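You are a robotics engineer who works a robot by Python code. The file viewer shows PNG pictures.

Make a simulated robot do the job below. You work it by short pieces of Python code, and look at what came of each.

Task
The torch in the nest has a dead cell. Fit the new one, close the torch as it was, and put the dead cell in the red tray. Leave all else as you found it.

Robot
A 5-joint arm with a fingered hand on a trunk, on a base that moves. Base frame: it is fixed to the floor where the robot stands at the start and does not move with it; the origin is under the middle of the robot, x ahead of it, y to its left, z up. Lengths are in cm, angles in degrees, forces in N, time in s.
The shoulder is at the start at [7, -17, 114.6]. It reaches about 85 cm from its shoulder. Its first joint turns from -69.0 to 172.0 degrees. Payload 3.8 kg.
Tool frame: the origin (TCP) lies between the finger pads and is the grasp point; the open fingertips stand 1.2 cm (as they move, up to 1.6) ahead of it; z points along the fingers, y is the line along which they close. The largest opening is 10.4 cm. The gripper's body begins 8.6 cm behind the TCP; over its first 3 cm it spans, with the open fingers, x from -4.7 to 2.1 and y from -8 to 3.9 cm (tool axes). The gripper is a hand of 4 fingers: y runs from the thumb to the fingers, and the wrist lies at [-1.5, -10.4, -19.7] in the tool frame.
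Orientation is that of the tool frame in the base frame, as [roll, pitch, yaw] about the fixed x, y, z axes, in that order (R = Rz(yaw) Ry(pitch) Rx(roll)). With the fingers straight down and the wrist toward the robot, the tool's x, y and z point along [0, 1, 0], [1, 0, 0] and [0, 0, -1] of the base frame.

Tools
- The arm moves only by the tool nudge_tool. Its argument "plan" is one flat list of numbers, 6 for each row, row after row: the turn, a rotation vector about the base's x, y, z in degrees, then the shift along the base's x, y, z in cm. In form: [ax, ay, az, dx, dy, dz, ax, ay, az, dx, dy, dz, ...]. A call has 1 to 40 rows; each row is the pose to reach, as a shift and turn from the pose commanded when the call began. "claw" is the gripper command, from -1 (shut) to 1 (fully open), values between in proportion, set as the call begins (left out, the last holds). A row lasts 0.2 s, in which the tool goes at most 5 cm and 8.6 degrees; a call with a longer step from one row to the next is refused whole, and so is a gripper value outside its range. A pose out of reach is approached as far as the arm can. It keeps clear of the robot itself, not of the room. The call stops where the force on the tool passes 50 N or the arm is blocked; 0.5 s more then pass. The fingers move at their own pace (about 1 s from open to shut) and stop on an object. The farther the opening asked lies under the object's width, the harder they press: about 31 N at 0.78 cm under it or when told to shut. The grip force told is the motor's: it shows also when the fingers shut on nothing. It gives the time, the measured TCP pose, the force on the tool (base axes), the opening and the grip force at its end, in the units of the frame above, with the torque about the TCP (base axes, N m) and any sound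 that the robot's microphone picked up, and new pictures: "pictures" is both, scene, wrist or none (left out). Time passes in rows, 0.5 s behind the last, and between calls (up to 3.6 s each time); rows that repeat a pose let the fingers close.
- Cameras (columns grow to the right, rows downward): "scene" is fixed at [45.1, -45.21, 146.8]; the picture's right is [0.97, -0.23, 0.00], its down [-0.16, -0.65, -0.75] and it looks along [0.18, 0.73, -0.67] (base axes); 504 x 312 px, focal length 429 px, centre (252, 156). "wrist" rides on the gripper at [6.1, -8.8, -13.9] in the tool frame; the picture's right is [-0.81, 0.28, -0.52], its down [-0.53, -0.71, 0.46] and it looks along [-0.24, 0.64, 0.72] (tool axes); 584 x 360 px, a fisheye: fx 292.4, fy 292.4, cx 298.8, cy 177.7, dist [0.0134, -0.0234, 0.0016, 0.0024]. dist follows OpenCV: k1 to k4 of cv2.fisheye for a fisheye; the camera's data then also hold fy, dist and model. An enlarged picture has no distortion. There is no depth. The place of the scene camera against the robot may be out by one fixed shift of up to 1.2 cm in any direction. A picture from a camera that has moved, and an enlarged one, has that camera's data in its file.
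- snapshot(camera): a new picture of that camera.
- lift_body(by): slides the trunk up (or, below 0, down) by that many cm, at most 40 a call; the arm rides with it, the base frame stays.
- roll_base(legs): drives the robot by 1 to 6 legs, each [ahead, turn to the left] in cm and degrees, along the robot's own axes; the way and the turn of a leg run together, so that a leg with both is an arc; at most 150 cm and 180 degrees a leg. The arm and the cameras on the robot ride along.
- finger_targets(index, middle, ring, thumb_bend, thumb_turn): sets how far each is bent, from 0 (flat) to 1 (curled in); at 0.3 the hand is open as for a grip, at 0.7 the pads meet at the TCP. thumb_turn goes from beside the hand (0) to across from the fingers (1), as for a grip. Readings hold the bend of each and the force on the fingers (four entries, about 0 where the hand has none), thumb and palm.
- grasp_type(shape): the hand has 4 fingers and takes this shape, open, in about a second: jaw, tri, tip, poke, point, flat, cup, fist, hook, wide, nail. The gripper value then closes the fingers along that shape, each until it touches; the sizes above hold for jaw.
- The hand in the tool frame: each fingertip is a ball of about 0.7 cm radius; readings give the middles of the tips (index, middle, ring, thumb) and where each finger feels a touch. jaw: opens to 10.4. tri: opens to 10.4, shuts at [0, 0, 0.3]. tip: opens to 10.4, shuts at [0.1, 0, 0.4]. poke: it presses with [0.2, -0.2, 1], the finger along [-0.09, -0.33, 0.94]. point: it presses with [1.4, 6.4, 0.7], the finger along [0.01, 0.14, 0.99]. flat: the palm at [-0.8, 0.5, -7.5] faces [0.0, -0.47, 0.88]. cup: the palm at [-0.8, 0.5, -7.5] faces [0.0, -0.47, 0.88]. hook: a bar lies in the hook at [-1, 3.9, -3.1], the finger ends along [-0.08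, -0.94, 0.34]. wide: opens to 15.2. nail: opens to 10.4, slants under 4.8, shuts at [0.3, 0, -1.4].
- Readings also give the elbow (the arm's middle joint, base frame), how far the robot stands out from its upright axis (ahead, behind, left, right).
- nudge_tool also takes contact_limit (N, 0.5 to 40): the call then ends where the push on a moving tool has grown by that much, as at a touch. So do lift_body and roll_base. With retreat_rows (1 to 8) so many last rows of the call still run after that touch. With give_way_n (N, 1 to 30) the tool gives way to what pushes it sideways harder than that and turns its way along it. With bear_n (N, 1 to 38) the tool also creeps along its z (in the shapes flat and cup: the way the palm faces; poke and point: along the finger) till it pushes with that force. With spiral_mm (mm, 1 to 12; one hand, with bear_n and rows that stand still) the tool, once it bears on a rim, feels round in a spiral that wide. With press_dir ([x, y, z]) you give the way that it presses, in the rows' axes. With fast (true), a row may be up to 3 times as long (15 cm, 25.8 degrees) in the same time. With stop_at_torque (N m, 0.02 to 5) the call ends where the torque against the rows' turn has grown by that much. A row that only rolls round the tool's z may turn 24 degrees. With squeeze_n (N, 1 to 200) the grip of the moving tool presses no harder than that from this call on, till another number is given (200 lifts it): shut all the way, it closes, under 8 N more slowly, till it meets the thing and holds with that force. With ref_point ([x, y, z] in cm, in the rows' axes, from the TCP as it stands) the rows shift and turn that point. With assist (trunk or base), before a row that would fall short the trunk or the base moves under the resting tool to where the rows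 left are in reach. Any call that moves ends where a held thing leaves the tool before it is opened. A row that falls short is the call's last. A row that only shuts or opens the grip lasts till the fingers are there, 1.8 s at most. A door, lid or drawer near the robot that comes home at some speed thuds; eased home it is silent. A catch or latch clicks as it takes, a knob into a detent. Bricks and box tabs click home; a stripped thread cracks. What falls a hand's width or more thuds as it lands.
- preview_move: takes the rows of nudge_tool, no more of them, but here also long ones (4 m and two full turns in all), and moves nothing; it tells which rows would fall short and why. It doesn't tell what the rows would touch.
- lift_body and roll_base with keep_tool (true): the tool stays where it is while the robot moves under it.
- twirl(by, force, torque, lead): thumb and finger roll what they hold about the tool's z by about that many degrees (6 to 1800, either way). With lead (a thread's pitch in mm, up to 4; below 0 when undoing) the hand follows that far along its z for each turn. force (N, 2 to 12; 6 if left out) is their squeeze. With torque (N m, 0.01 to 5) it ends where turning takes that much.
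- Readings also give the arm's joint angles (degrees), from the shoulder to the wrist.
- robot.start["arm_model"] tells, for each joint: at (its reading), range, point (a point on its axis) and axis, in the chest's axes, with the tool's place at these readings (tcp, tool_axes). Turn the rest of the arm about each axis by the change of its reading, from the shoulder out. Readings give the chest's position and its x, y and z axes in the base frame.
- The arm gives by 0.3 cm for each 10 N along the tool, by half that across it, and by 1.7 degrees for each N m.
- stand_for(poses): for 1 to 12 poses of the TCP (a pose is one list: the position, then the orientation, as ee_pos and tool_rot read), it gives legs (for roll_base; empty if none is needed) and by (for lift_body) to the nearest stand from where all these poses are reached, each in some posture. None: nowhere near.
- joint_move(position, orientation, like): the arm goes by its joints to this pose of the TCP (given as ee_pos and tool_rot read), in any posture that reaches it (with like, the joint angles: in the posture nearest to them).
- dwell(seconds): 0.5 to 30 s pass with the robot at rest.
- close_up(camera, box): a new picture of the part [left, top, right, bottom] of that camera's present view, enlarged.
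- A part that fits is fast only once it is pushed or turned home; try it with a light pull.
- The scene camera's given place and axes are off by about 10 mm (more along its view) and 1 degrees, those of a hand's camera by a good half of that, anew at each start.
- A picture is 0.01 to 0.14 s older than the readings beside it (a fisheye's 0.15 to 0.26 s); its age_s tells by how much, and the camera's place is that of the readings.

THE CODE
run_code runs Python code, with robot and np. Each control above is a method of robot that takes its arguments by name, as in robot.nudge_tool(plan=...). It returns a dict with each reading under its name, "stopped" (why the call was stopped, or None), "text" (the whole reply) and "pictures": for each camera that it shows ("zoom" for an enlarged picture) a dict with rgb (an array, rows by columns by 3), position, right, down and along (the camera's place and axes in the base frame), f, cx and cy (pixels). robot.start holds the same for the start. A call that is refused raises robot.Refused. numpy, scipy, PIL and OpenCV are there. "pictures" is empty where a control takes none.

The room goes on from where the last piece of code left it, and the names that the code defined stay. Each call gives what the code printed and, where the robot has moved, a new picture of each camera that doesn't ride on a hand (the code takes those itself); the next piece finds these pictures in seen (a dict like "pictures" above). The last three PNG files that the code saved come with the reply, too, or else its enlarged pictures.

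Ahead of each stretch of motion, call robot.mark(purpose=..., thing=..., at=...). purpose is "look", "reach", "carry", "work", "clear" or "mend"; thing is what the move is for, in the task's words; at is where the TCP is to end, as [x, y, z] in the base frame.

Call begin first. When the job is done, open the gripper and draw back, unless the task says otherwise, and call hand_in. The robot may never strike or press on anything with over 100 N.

Request:
begin()

```text
The code runs in /workdir/runs/start0.
t: 0.0
ee_pos: [57.65, -15.47, 94.01]
tool_rot: [-180.0, 0.0, 90.0]
wrist_force: [0.6, -1.6, -0.1]
torque: [0.01, -0.04, 0.03]
grip_width: 10.37
grip_force: 0.1
shape: jaw
bend: [0.3, 0.3, 0.3, 0.3, 0.97]
finger forces: [0.1, 0.1, 0.0, 0.0, 0.0, 0.0]
fingertips: [[0.65, 5.77, 0.32], [-1.15, 5.95, 0.42], [-2.8, 5.89, 0.01], [-0.04, -5.95, 0.11]]
joint angles: [39.7, 0.0, 0.0, 111.3, 0.0, -114.0, 0.0]
elbow: [30.89, -17.26, 90.29]
trunk travel left (down, up): [-59.8, 34.2]
robot x, y, heading: [0.03, -0.15, 0.1]
stands out: [65.4, 27.2, 30.9, 30.9]
chest position: [-0.05, 0.05, 114.57]
chest axes: [[1.0, 0.0, 0.0], [0.0, 1.0, 0.0001], [0.0, -0.0001, 1.0]]
at 0 s; pictures: scene
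```

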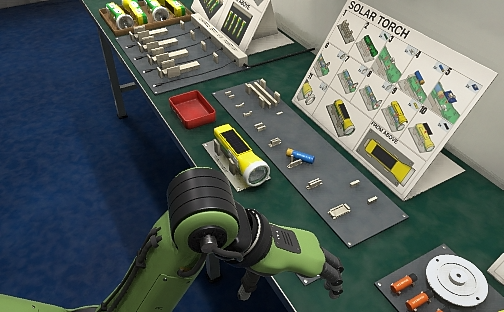

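```python
print(robot.start.keys())
print(robot.start['arm_model'])
from PIL import Image
def save(p,name):
    Image.fromarray(p['rgb']).save(name)
r=robot.close_up(camera='scene',box=[190,110,290,200]); print(r['text']); save(r['pictures']['zoom'],'a.png')
r=robot.close_up(camera='scene',box=[285,0,500,200]); save(r['pictures']['zoom'],'b.png')
r=robot.close_up(camera='scene',box=[230,110,400,240]); save(r['pictures']['zoom'],'c.png')
```

```text
dict_keys(['stopped', 'text', 't', 'ee_pos', 'tool_rot', 'wrist_force', 'torque', 'grip_width', 'grip_force', 'shape', 'bend', 'finger forces', 'fingertips', 'joint angles', 'elbow', 'trunk travel left (down, up)', 'robot x, y, heading', 'stands out', 'chest position', 'chest axes', 'pictures', 'arm_model'])
{'at': [39.69, -0.01, 0.0, 111.27, 0.0, -113.96, 0.0], 'range': [[-66.0, 170.0], [-23.0, 147.0], [0.0, 0.0], [2.0, 144.0], [0.0, 0.0], [-115.0, 115.0], [-172.0, 172.0]], 'point': [[6.99, -10.03, 0.01], [6.99, -16.94, 0.01], [13.5, -16.94, -7.83], [30.96, -16.94, -24.23], [37.95, -16.94, -17.73], [47.31, -16.94, -0.88], [50.62, -16.94, -5.27]], 'axis': [[0.0, -1.0, 0.0001], [-0.7695, -0.0001, -0.6386], [0.0, 0.0, 0.0], [0.0001, -1.0, 0.0], [0.0, 0.0, 0.0], [0.0001, -1.0, 0.0], [0.6019, 0.0, -0.7986]], 'slides': [False, False, False, False, False, False, False], 'tcp': [57.76, -15.44, -20.61], 'tool_axes': [[-0.0001, 1.0, 0.0], [1.0, 0.0001, 0.0001], [0.0001, 0.0, -1.0]]}
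3.47 times; it has an f, cx and cy of its own
at 0 s; pictures: a.png, b.png, c.png
```

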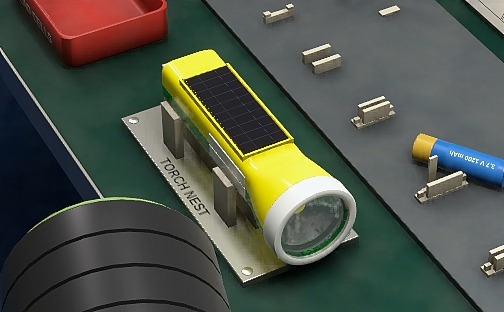

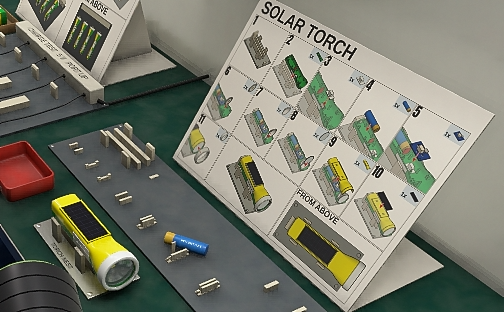

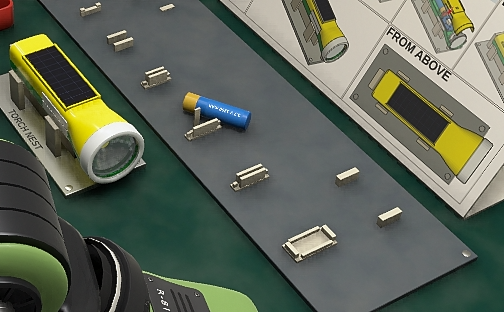

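```python
def zoom(cam,box,name,scale=2):
    r=robot.close_up(camera=cam,box=box)
    p=r['pictures']['zoom']
    im=Image.fromarray(p['rgb'])
    im=im.resize((im.width*scale,im.height*scale),Image.LANCZOS)
    im.save(name)
    return p
p=zoom('scene',[320,10,410,80],'a.png')
p=zoom('scene',[390,45,490,125],'b.png')
p=zoom('scene',[290,50,380,125],'c.png')
```

```text
at 0 s; pictures: a.png, b.png, c.png
```

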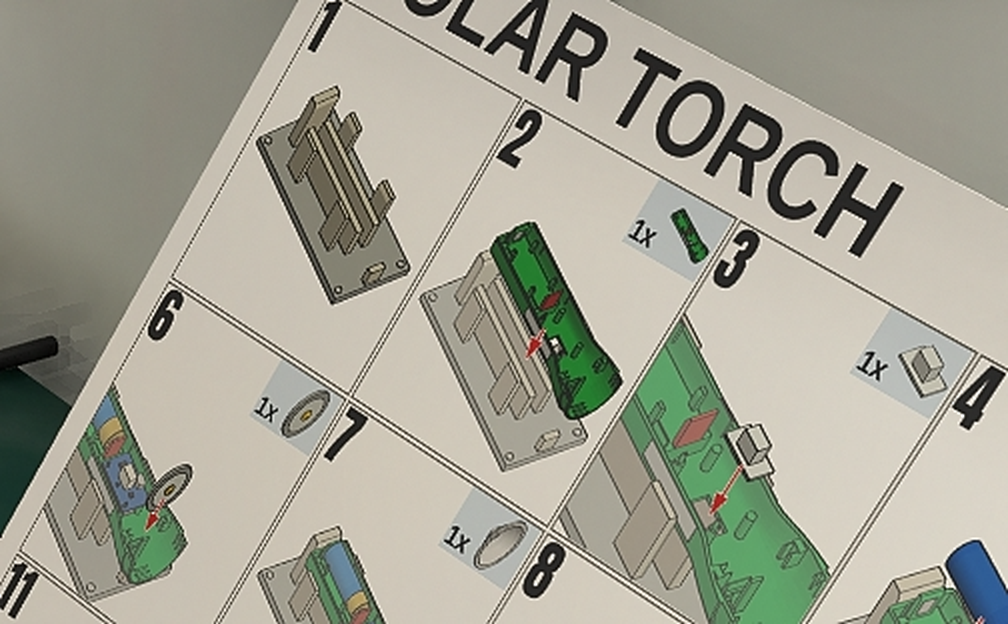

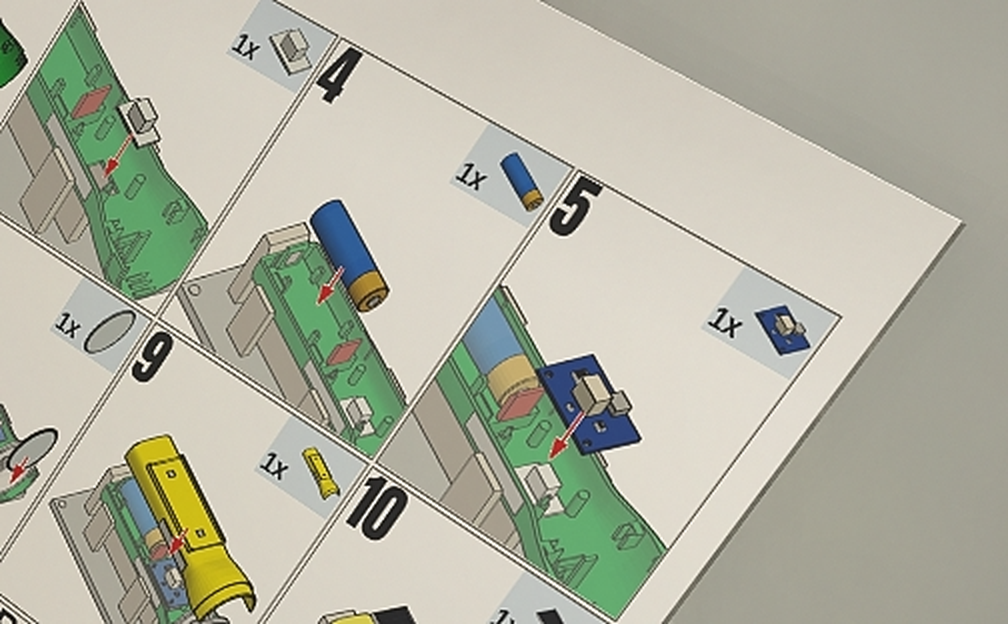

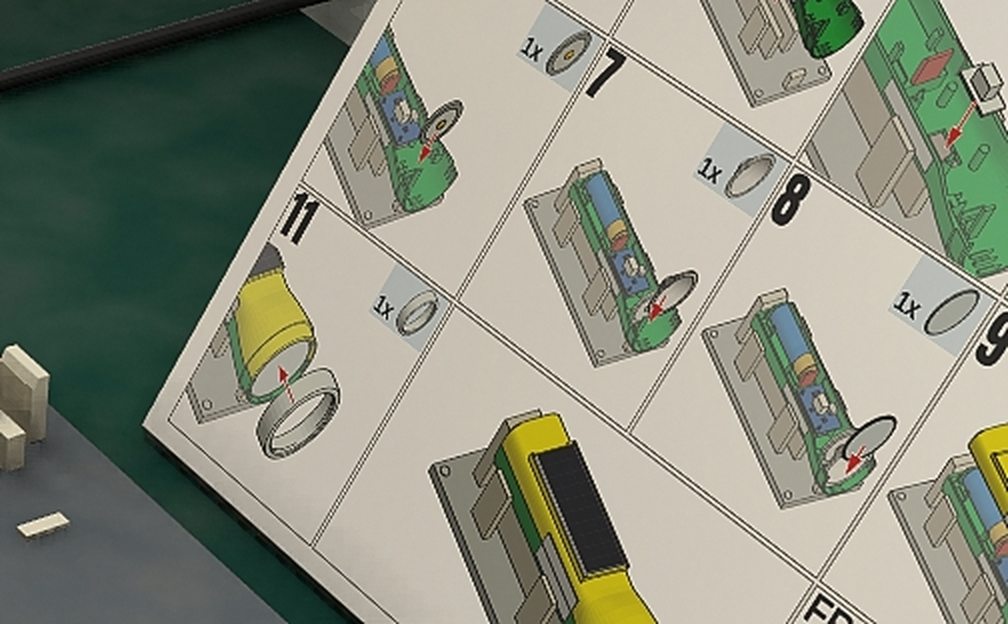

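```python
p=zoom('scene',[360,85,455,160],'a.png')
p=zoom('scene',[320,90,430,195],'b.png')
p=zoom('scene',[200,120,284,192],'c.png')
```

```text
at 0 s; pictures: a.png, b.png, c.png
```

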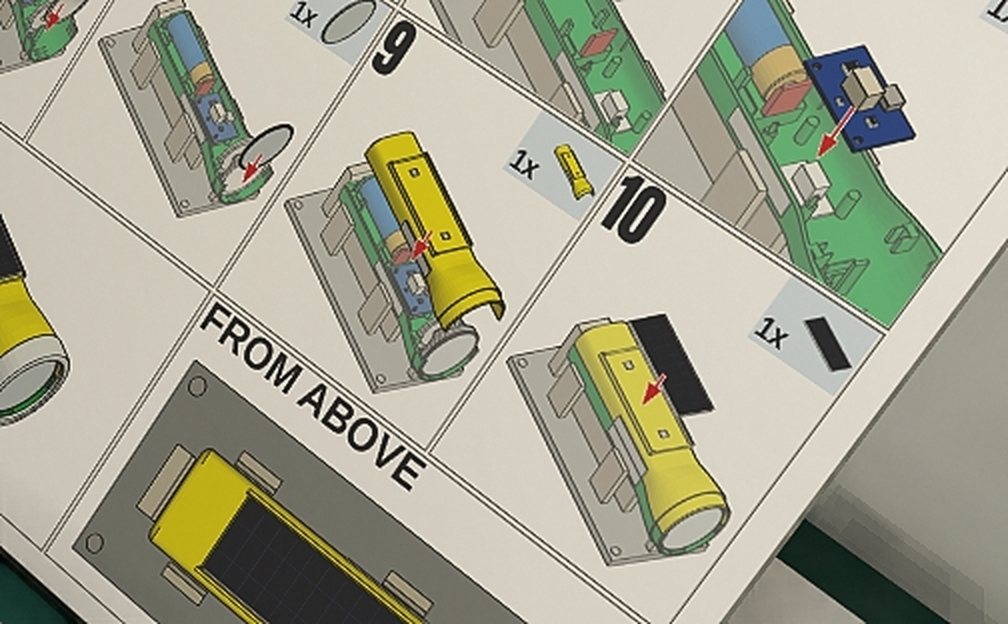

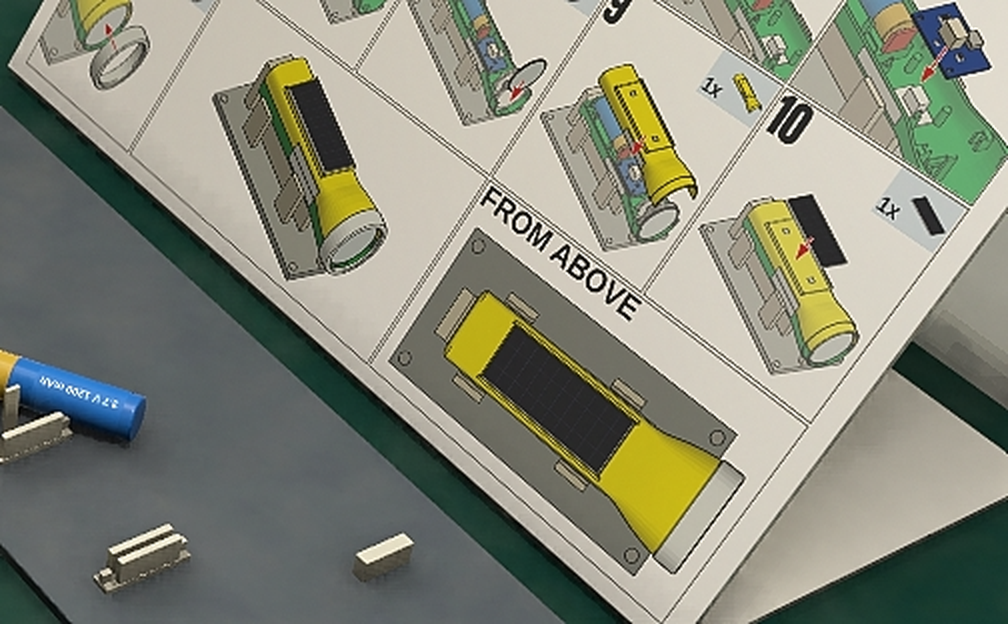

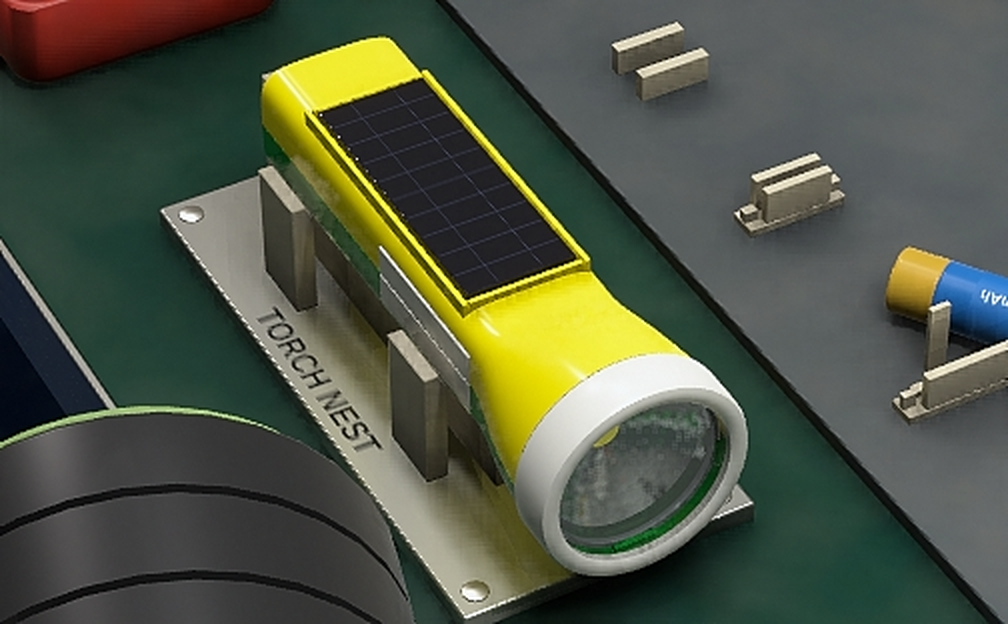

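```python
r=robot.snapshot(camera='wrist'); print(r['text'])
w0=r['pictures']['wrist']
print({k:v for k,v in w0.items() if k!='rgb'})
im=Image.fromarray(w0['rgb']); im.resize((im.width*2,im.height*2),Image.LANCZOS).save('a.png')
s0=robot.snapshot(camera='scene')['pictures']['scene']
print({k:v for k,v in s0.items() if k!='rgb'})
im=Image.fromarray(s0['rgb']); im.resize((im.width*3,im.height*3),Image.LANCZOS).save('b.png')
```

```text
taken
{'position': array([ 48.9 ,  -9.44, 107.82]), 'right': array([ 0.2735, -0.8115,  0.5163]), 'down': array([-0.7133, -0.5313, -0.4571]), 'along': array([ 0.6452, -0.2432, -0.7242]), 'f': 292.4, 'cx': 298.8, 'cy': 177.7, 'fy': 292.4, 'dist': array([ 0.0134, -0.0234,  0.0016,  0.0024]), 'model': 'fisheye', 'age_s': 0.218}
{'position': array([ 45.1 , -45.21, 146.8 ]), 'right': array([ 0.972, -0.235,  0.   ]), 'down': array([-0.1564, -0.6472, -0.7461]), 'along': array([ 0.1753,  0.7252, -0.6659]), 'f': 428.6, 'cx': 252.0, 'cy': 156.0, 'age_s': 0.094}
at 0 s; pictures: a.png, b.png
```

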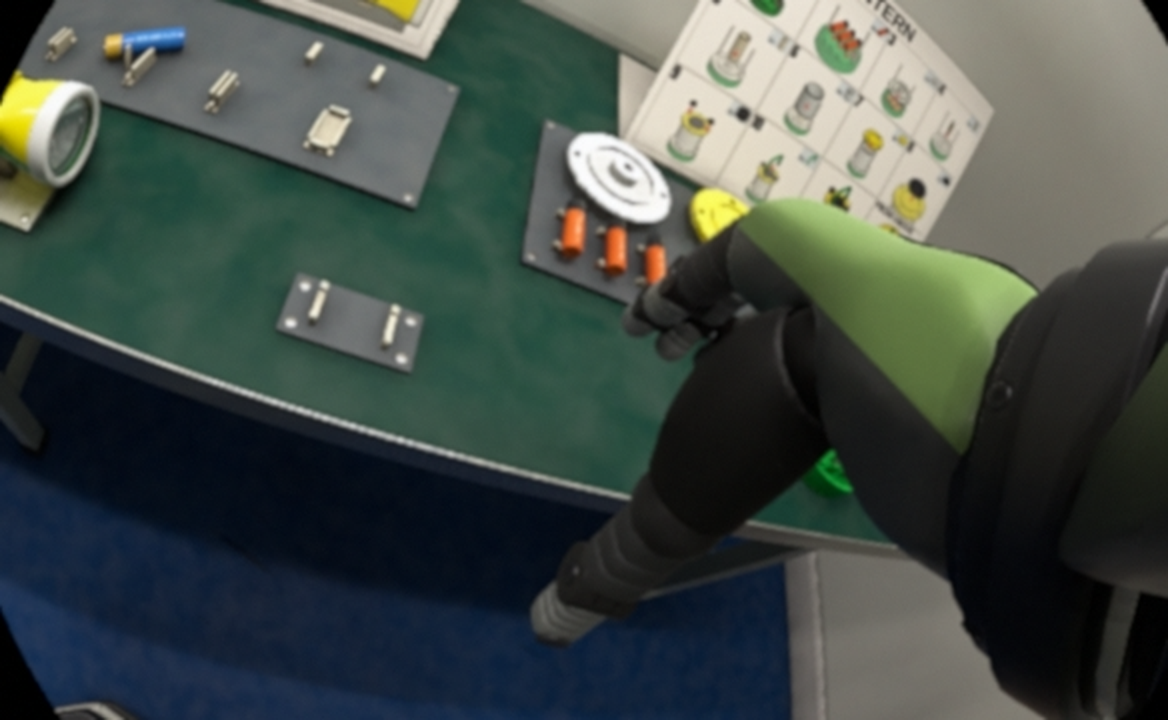

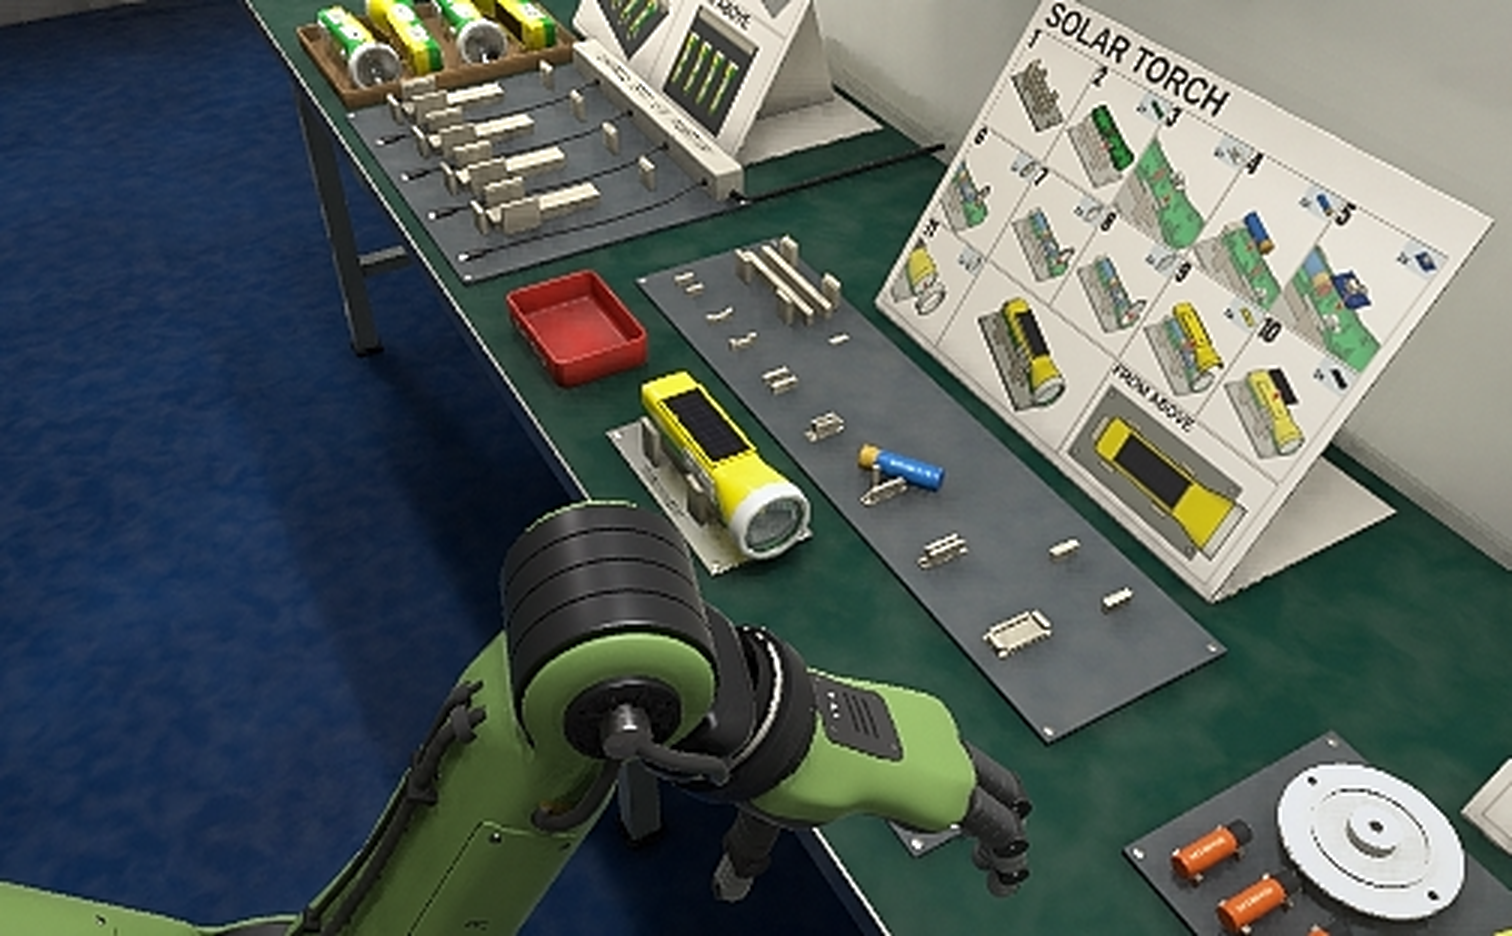

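```python
import cv2
def ray(p,u,v):
    if p.get('model')=='fisheye':
        K=np.array([[p['f'],0,p['cx']],[0,p['fy'],p['cy']],[0,0,1]])
        x=(u-p['cx'])/p['f']; y=(v-p['cy'])/p['fy']
        td=np.hypot(x,y); th=td
        k=p['dist']
        for i in range(20):
            f=th*(1+k[0]*th**2+k[1]*th**4+k[2]*th**6+k[3]*th**8)-td
            df=1+3*k[0]*th**2+5*k[1]*th**4+7*k[2]*th**6+9*k[3]*th**8
            th-=f/df
        s=np.sin(th)/max(td,1e-9)
        d=x*s*p['right']+y*s*p['down']+np.cos(th)*p['along']
    else:
        d=(u-p['cx'])/p['f']*p['right']+(v-p['cy'])/p['f']*p['down']+p['along']
    return np.array(p['position'],float),d/np.linalg.norm(d)
def proj(p,X):
    d=np.array(X,float)-p['position']
    x,y,z=d@p['right'],d@p['down'],d@p['along']
    if p.get('model')=='fisheye':
        r=np.hypot(x,y); th=np.arctan2(r,z); k=p['dist']
        td=th*(1+k[0]*th**2+k[1]*th**4+k[2]*th**6+k[3]*th**8)
        return np.array([p['cx']+p['f']*td*x/r,p['cy']+p['fy']*td*y/r])
    return np.array([p['cx']+p['f']*x/z,p['cy']+p['f']*y/z])
def onz(p,u,v,z):
    o,d=ray(p,u,v); return o+d*(z-o[2])/d[2]
def tri(obs):
    A=np.zeros((3,3));b=np.zeros(3);rs=[]
    for p,u,v in obs:
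        o,d=ray(p,u,v); M=np.eye(3)-np.outer(d,d); A+=M;b+=M@o; rs.append((o,M))
    X=np.linalg.solve(A,b)
    return X,[round(float(np.linalg.norm(M@(X-o))),2) for o,M in rs]
np.set_printoptions(precision=2,suppress=True)
for nm,a,b in [('plate near corner screw',(1049,731),(408,198)),('plate far screw',(1212,649),(451,90)),('lantern plate near',(1139,853),(529,259)),('lantern plate far',(1332,742),(552,126)),('nest screw',(716,566),(25,217)),('cell end',(940,478),(184,38))]:
    print(nm,tri([(s0,a[0]/3,a[1]/3),(w0,b[0]/2,b[1]/2)]))
zw1=zoom('wrist',[0,0,130,120],'a.png')
zw2=zoom('wrist',[120,110,230,200],'b.png')
print({k:v for k,v in zw1.items() if k!='rgb'})
```

```text
plate near corner screw (array([73.48, -3.25, 82.87]), [0.15, 0.15])
plate far screw (array([86.78,  0.77, 81.95]), [0.3, 0.3])
lantern plate near (array([ 75.59, -11.56,  81.95]), [0.01, 0.01])
lantern plate far (array([90.48, -7.38, 81.79]), [0.15, 0.15])
nest screw (array([55.13,  6.39, 91.25]), [0.67, 0.67])
cell end (array([74.23, 17.85, 83.83]), [0.91, 0.91])
{'position': array([ 48.9 ,  -9.44, 107.82]), 'right': array([ 0.27, -0.81,  0.52]), 'down': array([-0.71, -0.53, -0.46]), 'along': array([ 0.65, -0.24, -0.72]), 'f': 304.3, 'cx': 652.5, 'cy': 652.5, 'age_s': 0.218}
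at 0 s; pictures: a.png, b.png
```

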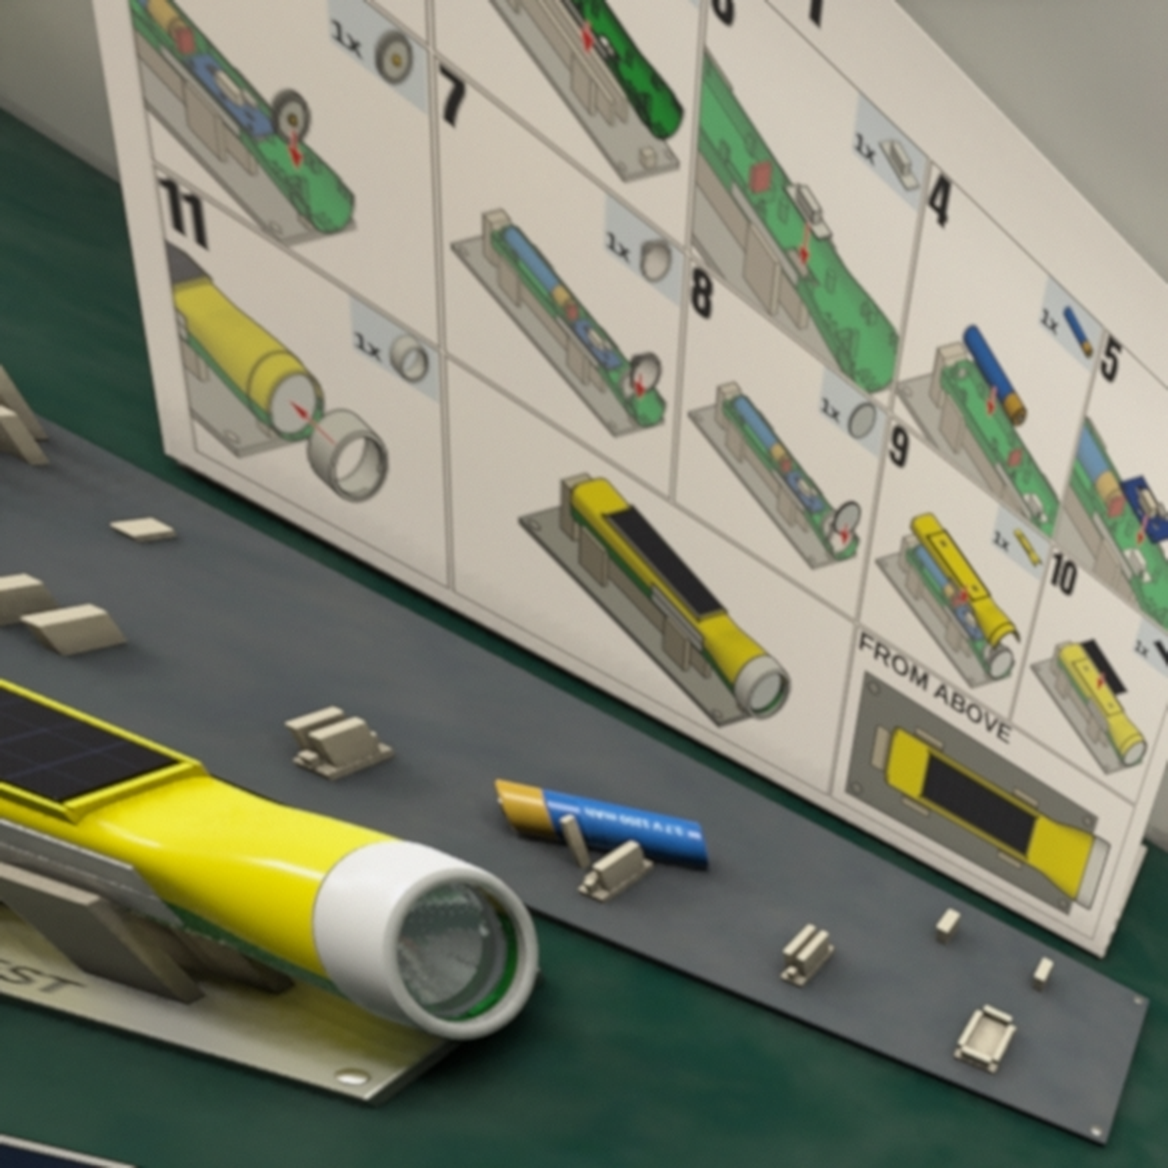

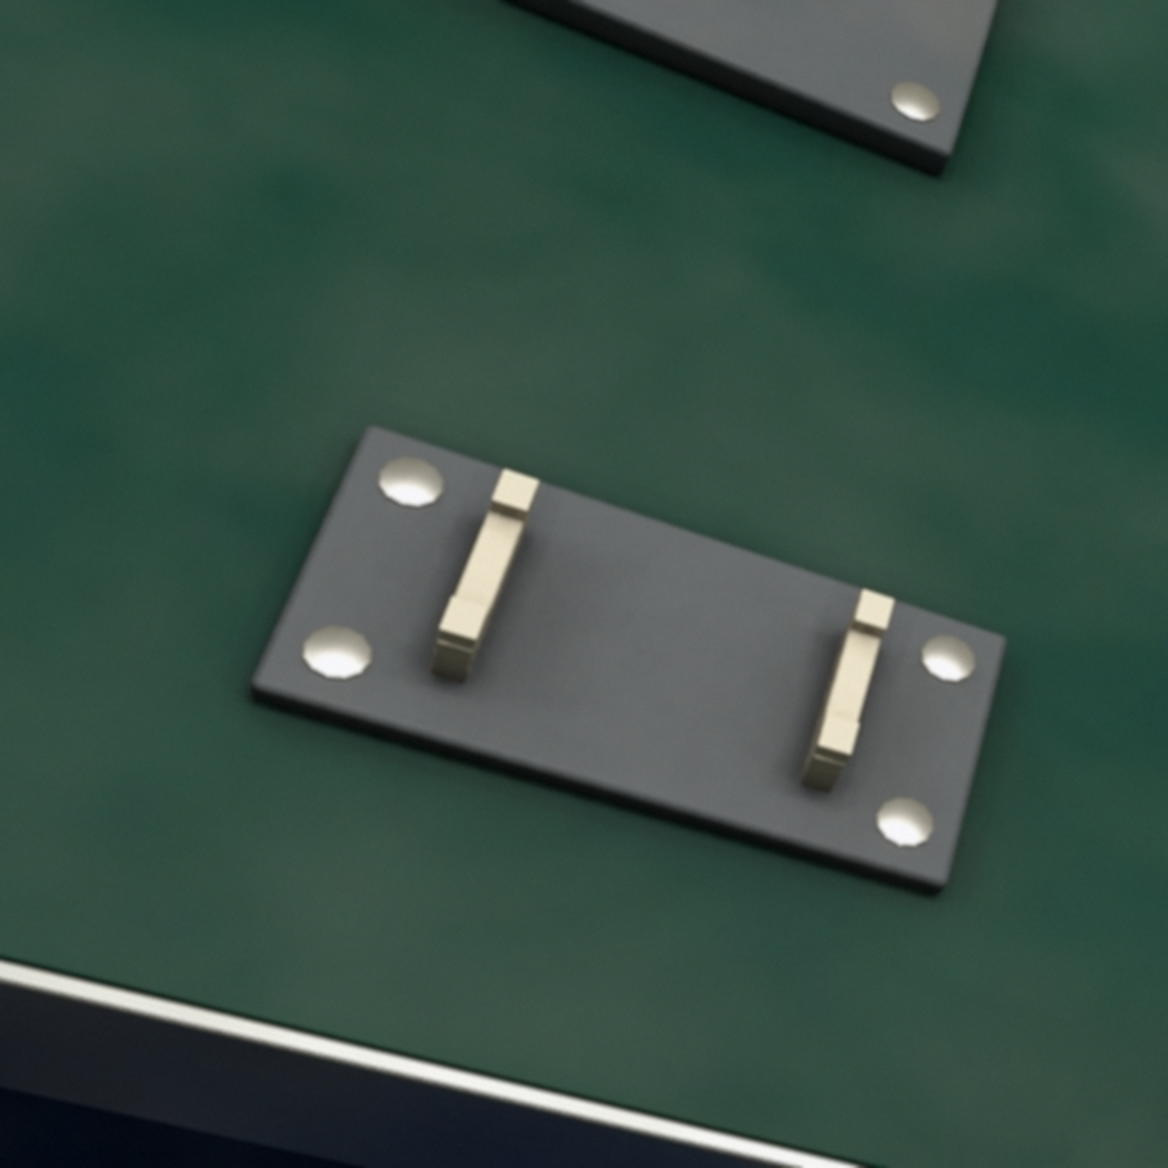

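```python
def projN(p,X):
    d=X-p['position']
    x,y,z=d@p['right'],d@p['down'],d@p['along']
    if p.get('model')=='fisheye':
        r=np.hypot(x,y)+1e-9; th=np.arctan2(r,z); k=p['dist']
        td=th*(1+k[0]*th**2+k[1]*th**4+k[2]*th**6+k[3]*th**8)
        return p['cx']+p['f']*td*x/r,p['cy']+p['fy']*td*y/r
    return p['cx']+p['f']*x/z,p['cy']+p['f']*y/z
def ortho(p,z,xr,yr,s=14,name=None,grid=5):
    # up = +x, left = +y
    xs=np.arange(xr[1],xr[0],-1/s); ys=np.arange(yr[1],yr[0],-1/s)
    X=np.stack([xs[:,None]+0*ys[None],ys[None]+0*xs[:,None],z+0*xs[:,None]*ys[None]],-1)
    u,v=projN(p,X)
    im=cv2.remap(p['rgb'],u.astype('f4'),v.astype('f4'),cv2.INTER_CUBIC)
    im=np.ascontiguousarray(im)
    if grid:
      ov=im.copy()
      for x in np.arange(np.ceil(xr[0]/grid)*grid,xr[1],grid):
        r=int(round((xr[1]-x)*s)); cv2.line(ov,(0,r),(im.shape[1],r),(255,255,255),1); cv2.putText(im,'%g'%x,(2,r-2),0,0.45,(255,0,255),1);cv2.putText(ov,'%g'%x,(2,r-2),0,0.45,(255,0,255),1)
      for y in np.arange(np.ceil(yr[0]/grid)*grid,yr[1],grid):
        c=int(round((yr[1]-y)*s)); cv2.line(ov,(c,0),(c,im.shape[0]),(255,255,255),1); cv2.putText(im,'%g'%y,(c+2,12),0,0.45,(255,0,255),1);cv2.putText(ov,'%g'%y,(c+2,12),0,0.45,(255,0,255),1)
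      im=cv2.addWeighted(im,0.7,ov,0.3,0)
    if name: Image.fromarray(im).save(name)
    return im
ortho(s0,82,(40,100),(-25,60),14,'a.png')
ortho(w0,82,(40,100),(-25,60),14,'b.png')
```

```text
at 0 s; pictures: a.png, b.png
```

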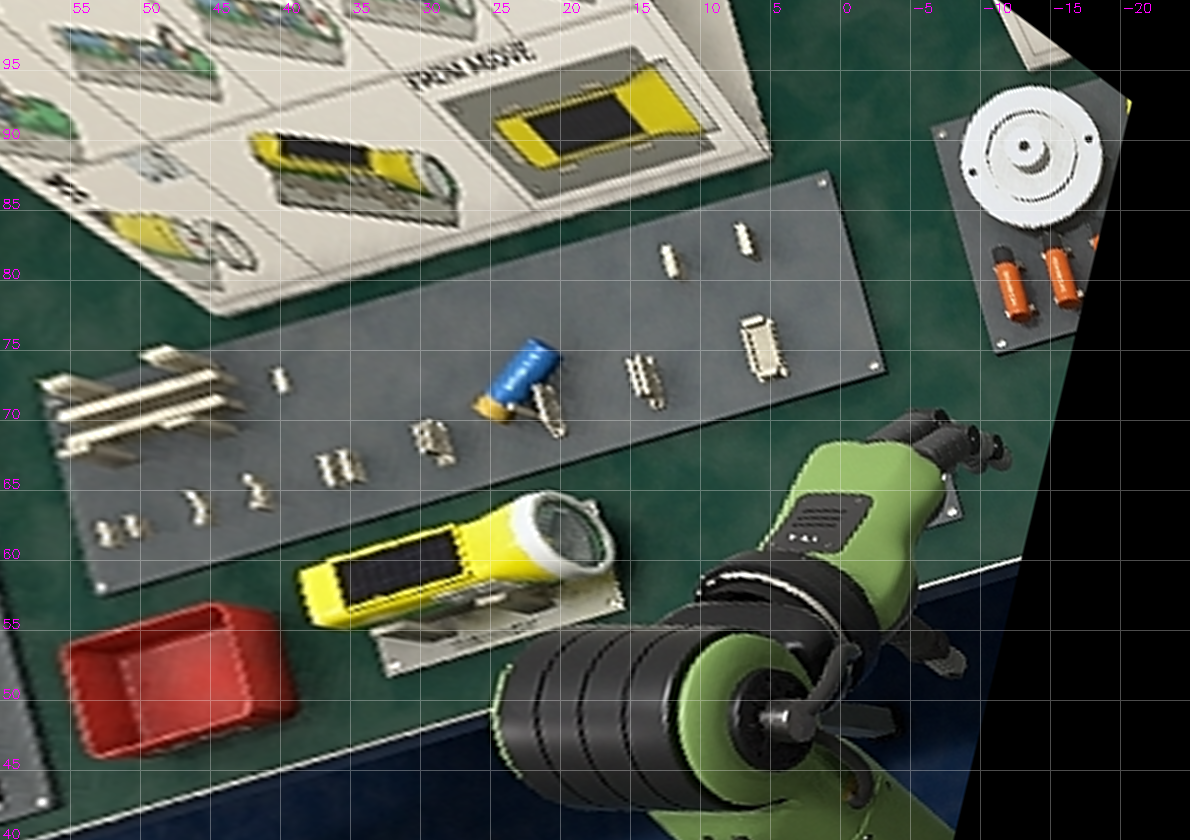

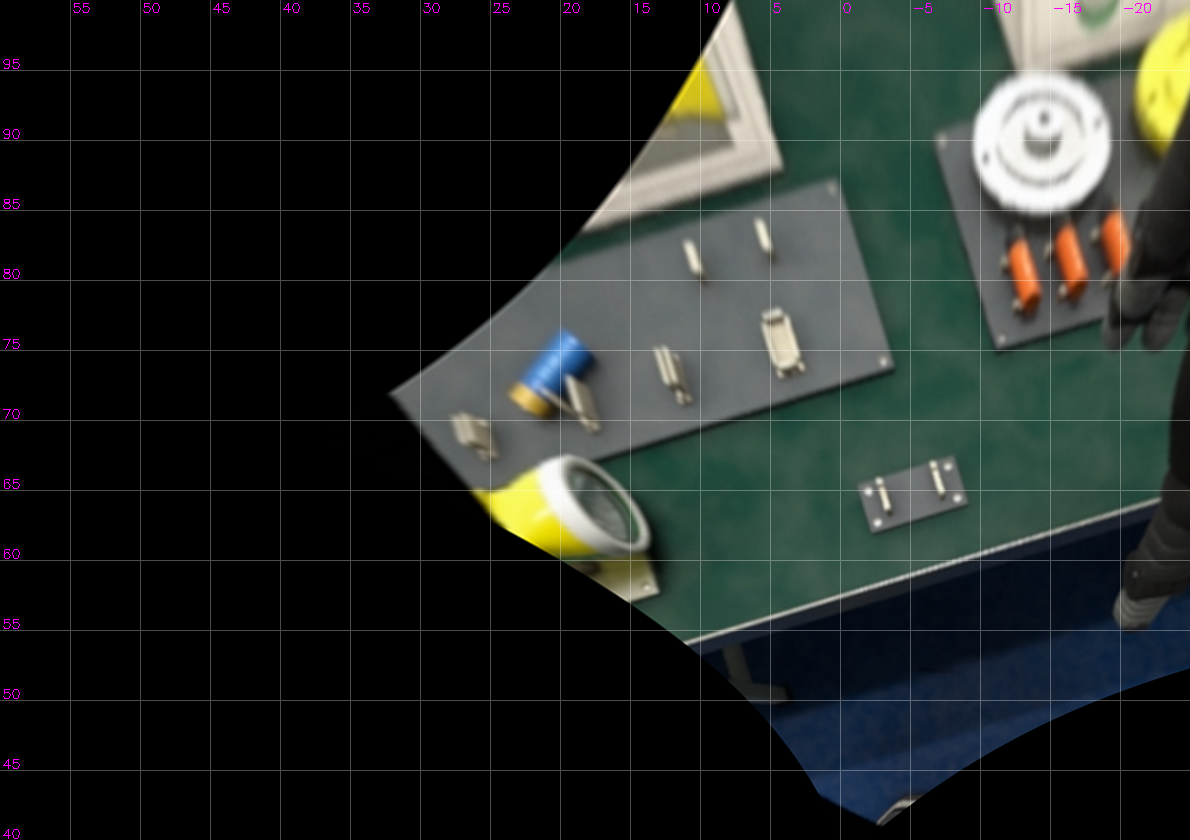

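```python
from scipy.spatial.transform import Rotation as Rot
from scipy.optimize import least_squares
AM=robot.start['arm_model']
IDX=[0,1,3,5,6]
Q0=np.array(AM['at'])[IDX]; QR=np.array(AM['range'])[IDX]
PT=np.array(AM['point'])[IDX]; AX=np.array(AM['axis'])[IDX]; AX/=np.linalg.norm(AX,axis=1)[:,None]
T0=np.array(AM['tcp']); R0=Rot.from_matrix(np.array(AM['tool_axes']).T).as_matrix()
def rod(a,t):
    K=np.array([[0,-a[2],a[1]],[a[2],0,-a[0]],[-a[1],a[0],0]]); return np.eye(3)+np.sin(t)*K+(1-np.cos(t))*K@K
def fk_c(q,pts=False):
    R=np.eye(3); t=np.zeros(3); P=[]
    for i in range(5):
        P.append(R@PT[i]+t)
        Ri=rod(AX[i],np.radians(q[i]-Q0[i])); t=t+R@(PT[i]-Ri@PT[i]); R=R@Ri
    if pts: return R@T0+t,R@R0,P
    return R@T0+t,R@R0
def Rz(d): return rod(np.array([0,0,1.]),np.radians(d))
def fk(q,base,pts=False):
    # base = (x,y,heading,chest z)
    B=Rz(base[2]); c=np.array([base[0],base[1],base[3]])
    o=fk_c(q,pts)
    if pts: return B@o[0]+c,B@o[1],[B@p+c for p in o[2]]
    return B@o[0]+c,B@o[1]
def ik(pos,cons,base,q0=None):
    # cons(R) -> residual list
    q0=Q0 if q0 is None else np.array(q0,float)
    q0=np.clip(q0,QR[:,0]+.01,QR[:,1]-.01)
    def f(q):
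        p,R=fk(q,base); return np.r_[p-pos,30*np.atleast_1d(cons(R))]
    s=least_squares(f,q0,bounds=(QR[:,0],QR[:,1]))
    return s.x,np.linalg.norm(s.fun)
# robot-local study: closing axis along robot x, horizontal
for H in (114.6,105,125,135):
  print('chest',H)
  for X in (45,55,65):
    out=[]
    for dy in (-20,-12,-6,0,6,12,20):
        q,e=ik(np.array([X,-15.45+dy,86]),lambda R:R[:,1]-[1,0,0],(0,0,0,H))
        p,R=fk(q,(0,0,0,H))
        out.append('%d: roll %.0f q2 %.0f q5 %.0f%s'%(dy,np.degrees(np.arctan2(R[1,2],-R[2,2])),q[1],q[3],' X' if e>.05 else ''))
    print(X,' | '.join(out))
# table legs
print('leg',onz(s0,640/3,838/3,0),onz(s0,368/3,352/3,0))
print('leg w',onz(w0,38/2,447/2,0))
```

```text
chest 114.6
45 -20: roll -34 q2 31 q5 -101 | -12: roll -21 q2 18 q5 -110 | -6: roll -10 q2 9 q5 -113 | 0: roll -0 q2 0 q5 -114 | 6: roll 10 q2 -9 q5 -112 | 12: roll 21 q2 -19 q5 -107 | 20: roll 26 q2 -23 q5 -105 X
55 -20: roll -28 q2 23 q5 -95 | -12: roll -17 q2 14 q5 -101 | -6: roll -9 q2 7 q5 -104 | 0: roll -0 q2 0 q5 -104 | 6: roll 9 q2 -7 q5 -103 | 12: roll 17 q2 -14 q5 -100 | 20: roll 28 q2 -23 q5 -93 X
65 -20: roll -23 q2 18 q5 -84 | -12: roll -14 q2 11 q5 -90 | -6: roll -7 q2 6 q5 -92 | 0: roll -0 q2 0 q5 -92 | 6: roll 7 q2 -6 q5 -91 | 12: roll 14 q2 -11 q5 -89 | 20: roll 23 q2 -18 q5 -83
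chest 105
45 -20: roll -39 q2 32 q5 -115 X | -12: roll -26 q2 21 q5 -115 X | -6: roll -13 q2 11 q5 -115 X | 0: roll 1 q2 -0 q5 -115 X | 6: roll 14 q2 -11 q5 -115 X | 12: roll 26 q2 -21 q5 -115 X | 20: roll 29 q2 -23 q5 -115 X
55 -20: roll -30 q2 24 q5 -110 | -12: roll -18 q2 14 q5 -115 X | -6: roll -9 q2 7 q5 -115 X | 0: roll 0 q2 -0 q5 -115 X | 6: roll 9 q2 -7 q5 -115 X | 12: roll 18 q2 -14 q5 -115 X | 20: roll 29 q2 -23 q5 -108 X
65 -20: roll -23 q2 19 q5 -97 | -12: roll -14 q2 11 q5 -102 | -6: roll -7 q2 6 q5 -104 | 0: roll -0 q2 0 q5 -105 | 6: roll 7 q2 -6 q5 -104 | 12: roll 14 q2 -11 q5 -101 | 20: roll 24 q2 -19 q5 -95
chest 125
45 -20: roll -28 q2 29 q5 -81 | -12: roll -17 q2 18 q5 -87 | -6: roll -9 q2 9 q5 -89 | 0: roll -0 q2 0 q5 -90 | 6: roll 9 q2 -9 q5 -88 | 12: roll 17 q2 -18 q5 -85 | 20: roll 24 q2 -23 q5 -82 X
55 -20: roll -25 q2 22 q5 -77 | -12: roll -15 q2 13 q5 -83 | -6: roll -8 q2 7 q5 -85 | 0: roll -0 q2 -0 q5 -85 | 6: roll 8 q2 -7 q5 -84 | 12: roll 15 q2 -13 q5 -81 | 20: roll 25 q2 -22 q5 -75
65 -20: roll -21 q2 17 q5 -68 | -12: roll -13 q2 10 q5 -73 | -6: roll -6 q2 5 q5 -75 | 0: roll -0 q2 -0 q5 -76 | 6: roll 6 q2 -5 q5 -75 | 12: roll 13 q2 -10 q5 -72 | 20: roll 21 q2 -17 q5 -66
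chest 135
45 -20: roll -22 q2 25 q5 -62 | -12: roll -14 q2 15 q5 -66 | -6: roll -7 q2 8 q5 -68 | 0: roll -0 q2 -0 q5 -69 | 6: roll 7 q2 -8 q5 -68 | 12: roll 14 q2 -15 q5 -65 | 20: roll 21 q2 -23 q5 -61 X
55 -20: roll -21 q2 19 q5 -59 | -12: roll -13 q2 12 q5 -64 | -6: roll -7 q2 6 q5 -66 | 0: roll -0 q2 -0 q5 -66 | 6: roll 7 q2 -6 q5 -65 | 12: roll 13 q2 -12 q5 -63 | 20: roll 21 q2 -19 q5 -57
65 -20: roll -19 q2 15 q5 -50 | -12: roll -12 q2 9 q5 -55 | -6: roll -6 q2 5 q5 -56 | 0: roll -0 q2 -0 q5 -57 | 6: roll 6 q2 -5 q5 -56 | 12: roll 12 q2 -9 q5 -53 | 20: roll 19 q2 -15 q5 -47
leg [52.2  48.17  0.  ] [ 19.62 164.35   0.  ]
leg w [54.19 45.73  0.  ]
at 0 s; pictures: none, as the robot has not moved
```

```python
zs_cell=zoom('scene',[270,135,330,175],'a.png')
zs_hold=zoom('scene',[300,170,384,226],'b.png')
zw11=zoom('wrist',[0,0,60,60],'c.png')
```

```text
at 0 s; pictures: a.png, b.png, c.png
```

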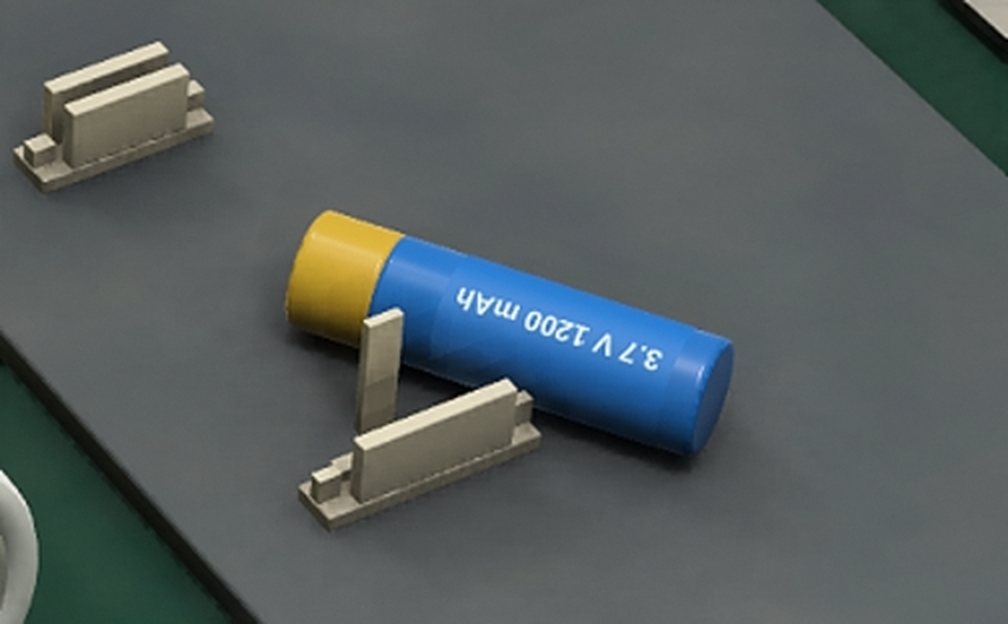

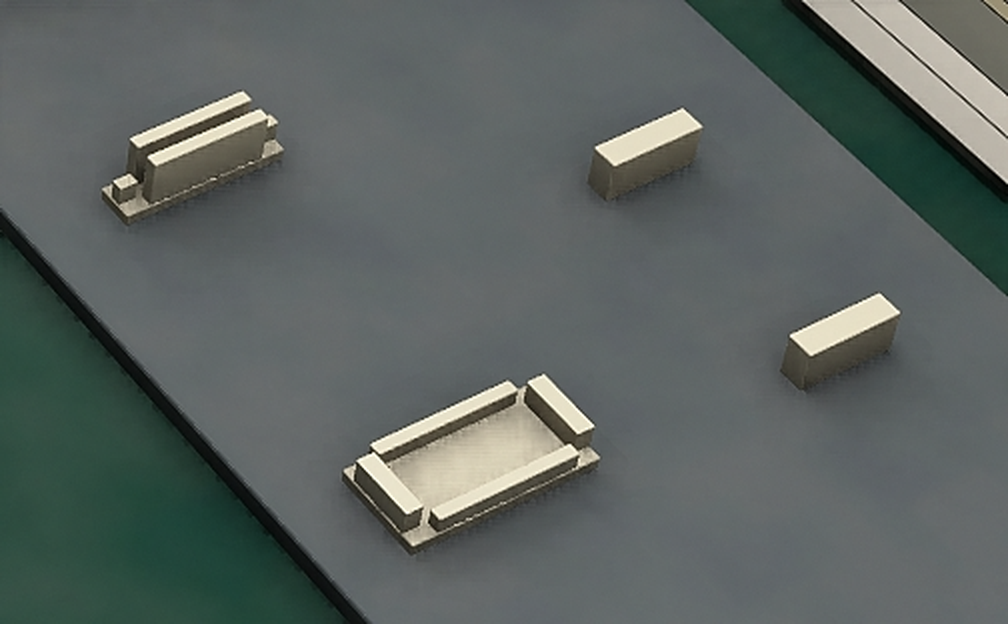

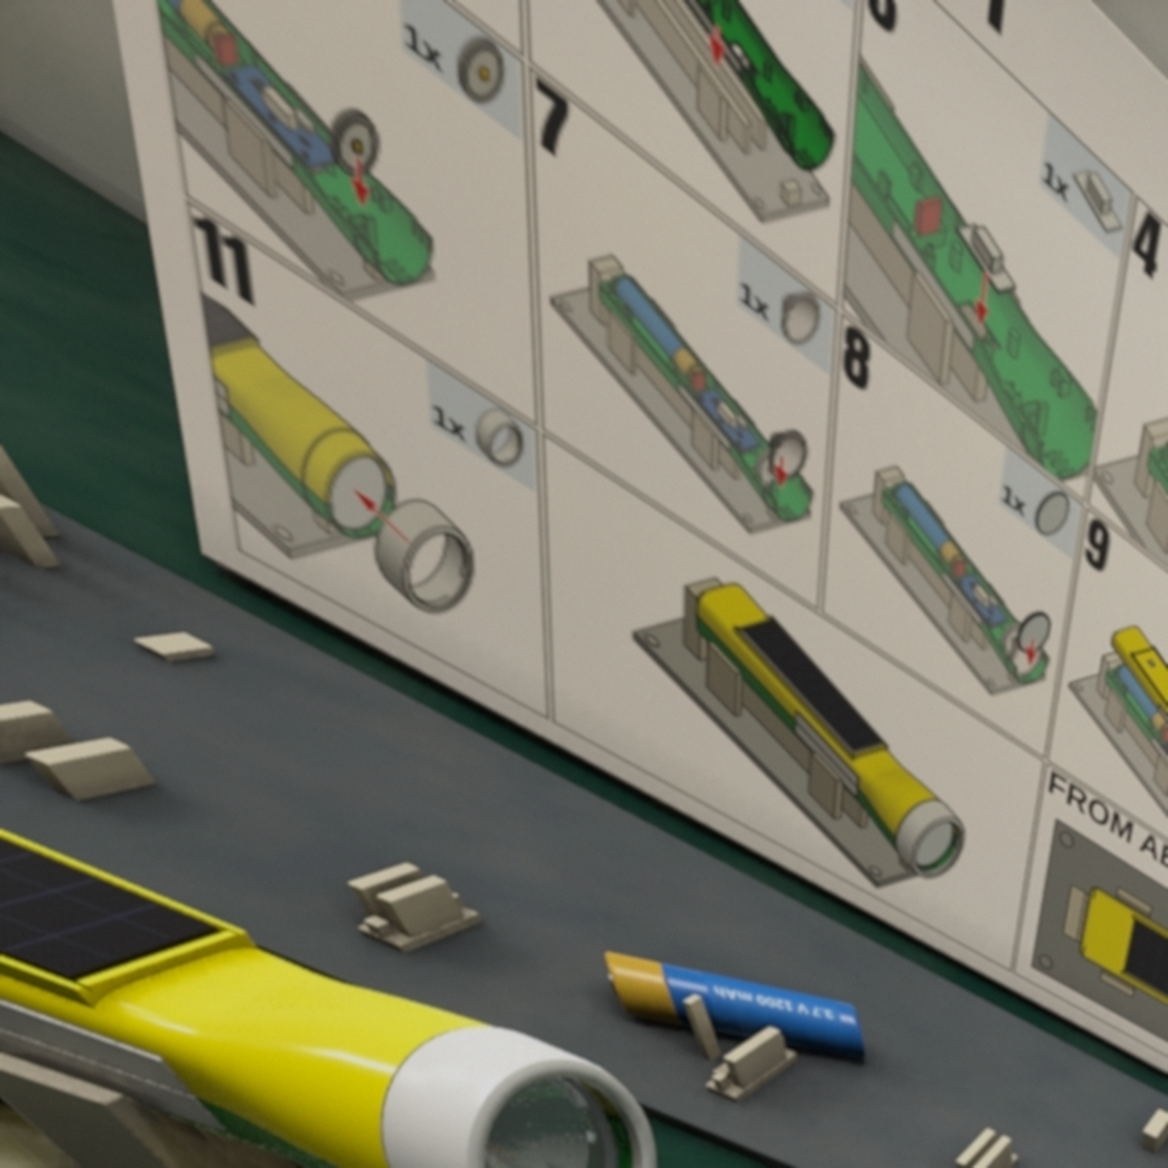

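```python
zs_t=zoom('scene',[200,120,284,192],'a.png')
P=lambda p,u,v,z: onz(p,(u+.5)/2-.5,(v+.5)/2-.5,z)
for z in (82,):
    c=[P(zs_t,*a,z) for a in [(160,208),(463,620),(754,505)]]
    print(c, np.linalg.norm(c[0]-c[1]),np.linalg.norm(c[1]-c[2]))
    d=c[0]-c[1]; print('heading of length',np.degrees(np.arctan2(d[1],d[0]))); d=c[2]-c[1]; print(np.degrees(np.arctan2(d[1],d[0])))
TH=16.0
n=np.array([np.cos(np.radians(TH)),np.sin(np.radians(TH)),0]); t=np.array([-n[1],n[0],0])
NT=lambda X: np.array([X@n,X@t,X[2]])
print([NT(x) for x in c])
for z in (86,87,88,89):
    print(z,[NT(P(zs_t,*a,z)) for a in [(317,112),(421,77),(578,258),(466,299)]])
for z in (84.5,85,85.5,86,86.5):
    print('ring c',z,NT(P(zs_t,643,482,z)),'post top',NT(P(zs_t,421,381,z)))
print('post foot',NT(P(zs_t,428,481,82)))
for nm,a in [('gold end',(322,275)),('blue end',(711,395))]:
    print(nm,P(zs_cell,*a,82.9),NT(P(zs_cell,*a,82.9)))
for a in [(343,470),(412,546),(599,455)]: print('ring holder',NT(P(zs_hold,*a,82.2)))
for a in [(300,486),(329,518),(540,428),(357,432),(390,425)]: print('refl holder',NT(P(zs_cell,*a,82.1)))
zs_tray=zoom('scene',[160,80,230,135],'b.png')
zs_sh=zoom('scene',[210,70,300,130],'c.png')
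```

```text
[array([51.82, 32.23, 82.  ]), array([56.57, 15.32, 82.  ]), array([64.4 , 17.46, 82.  ])] 17.56097057630644 8.11052680595177
heading of length 105.69804520216883
15.25553907298522
[array([58.7 , 16.69, 82.  ]), array([58.6 , -0.87, 82.  ]), array([66.71, -0.97, 82.  ])]
86 [array([62.18, 13.74, 86.  ]), array([65.23, 13.71, 86.  ]), array([65.25,  5.29, 86.  ]), array([62.09,  5.31, 86.  ])]
87 [array([61.67, 12.59, 87.  ]), array([64.67, 12.56, 87.  ]), array([64.69,  4.28, 87.  ]), array([61.58,  4.3 , 87.  ])]
88 [array([61.15, 11.45, 88.  ]), array([64.11, 11.42, 88.  ]), array([64.12,  3.28, 88.  ]), array([61.06,  3.29, 88.  ])]
89 [array([60.64, 10.3 , 89.  ]), array([63.54, 10.27, 89.  ]), array([63.56,  2.27, 89.  ]), array([60.55,  2.29, 89.  ])]
ring c 84.5 [63.43 -1.11 84.5 ] post top [60.45  4.67 84.5 ]
ring c 85 [63.17 -1.55 85.  ] post top [60.22  4.19 85.  ]
ring c 85.5 [62.91 -1.99 85.5 ] post top [59.98  3.7  85.5 ]
ring c 86 [62.64 -2.43 86.  ] post top [59.74  3.22 86.  ]
ring c 86.5 [62.38 -2.87 86.5 ] post top [59.51  2.73 86.5 ]
post foot [60.09  3.77 82.  ]
gold end [70.16 23.58 82.9 ] [73.94  3.32 82.9 ]
blue end [74.77 19.81 82.9 ] [77.33 -1.57 82.9 ]
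ring holder [ 71.37 -14.78  82.2 ]
ring holder [ 71.36 -16.77  82.2 ]
ring holder [ 75.54 -16.74  82.2 ]
refl holder [71.73  0.42 82.1 ]
refl holder [71.72 -0.33 82.1 ]
refl holder [75.37 -0.25 82.1 ]
refl holder [73.05  0.97 82.1 ]
refl holder [73.55  0.86 82.1 ]
at 0 s; pictures: a.png, b.png, c.png
```

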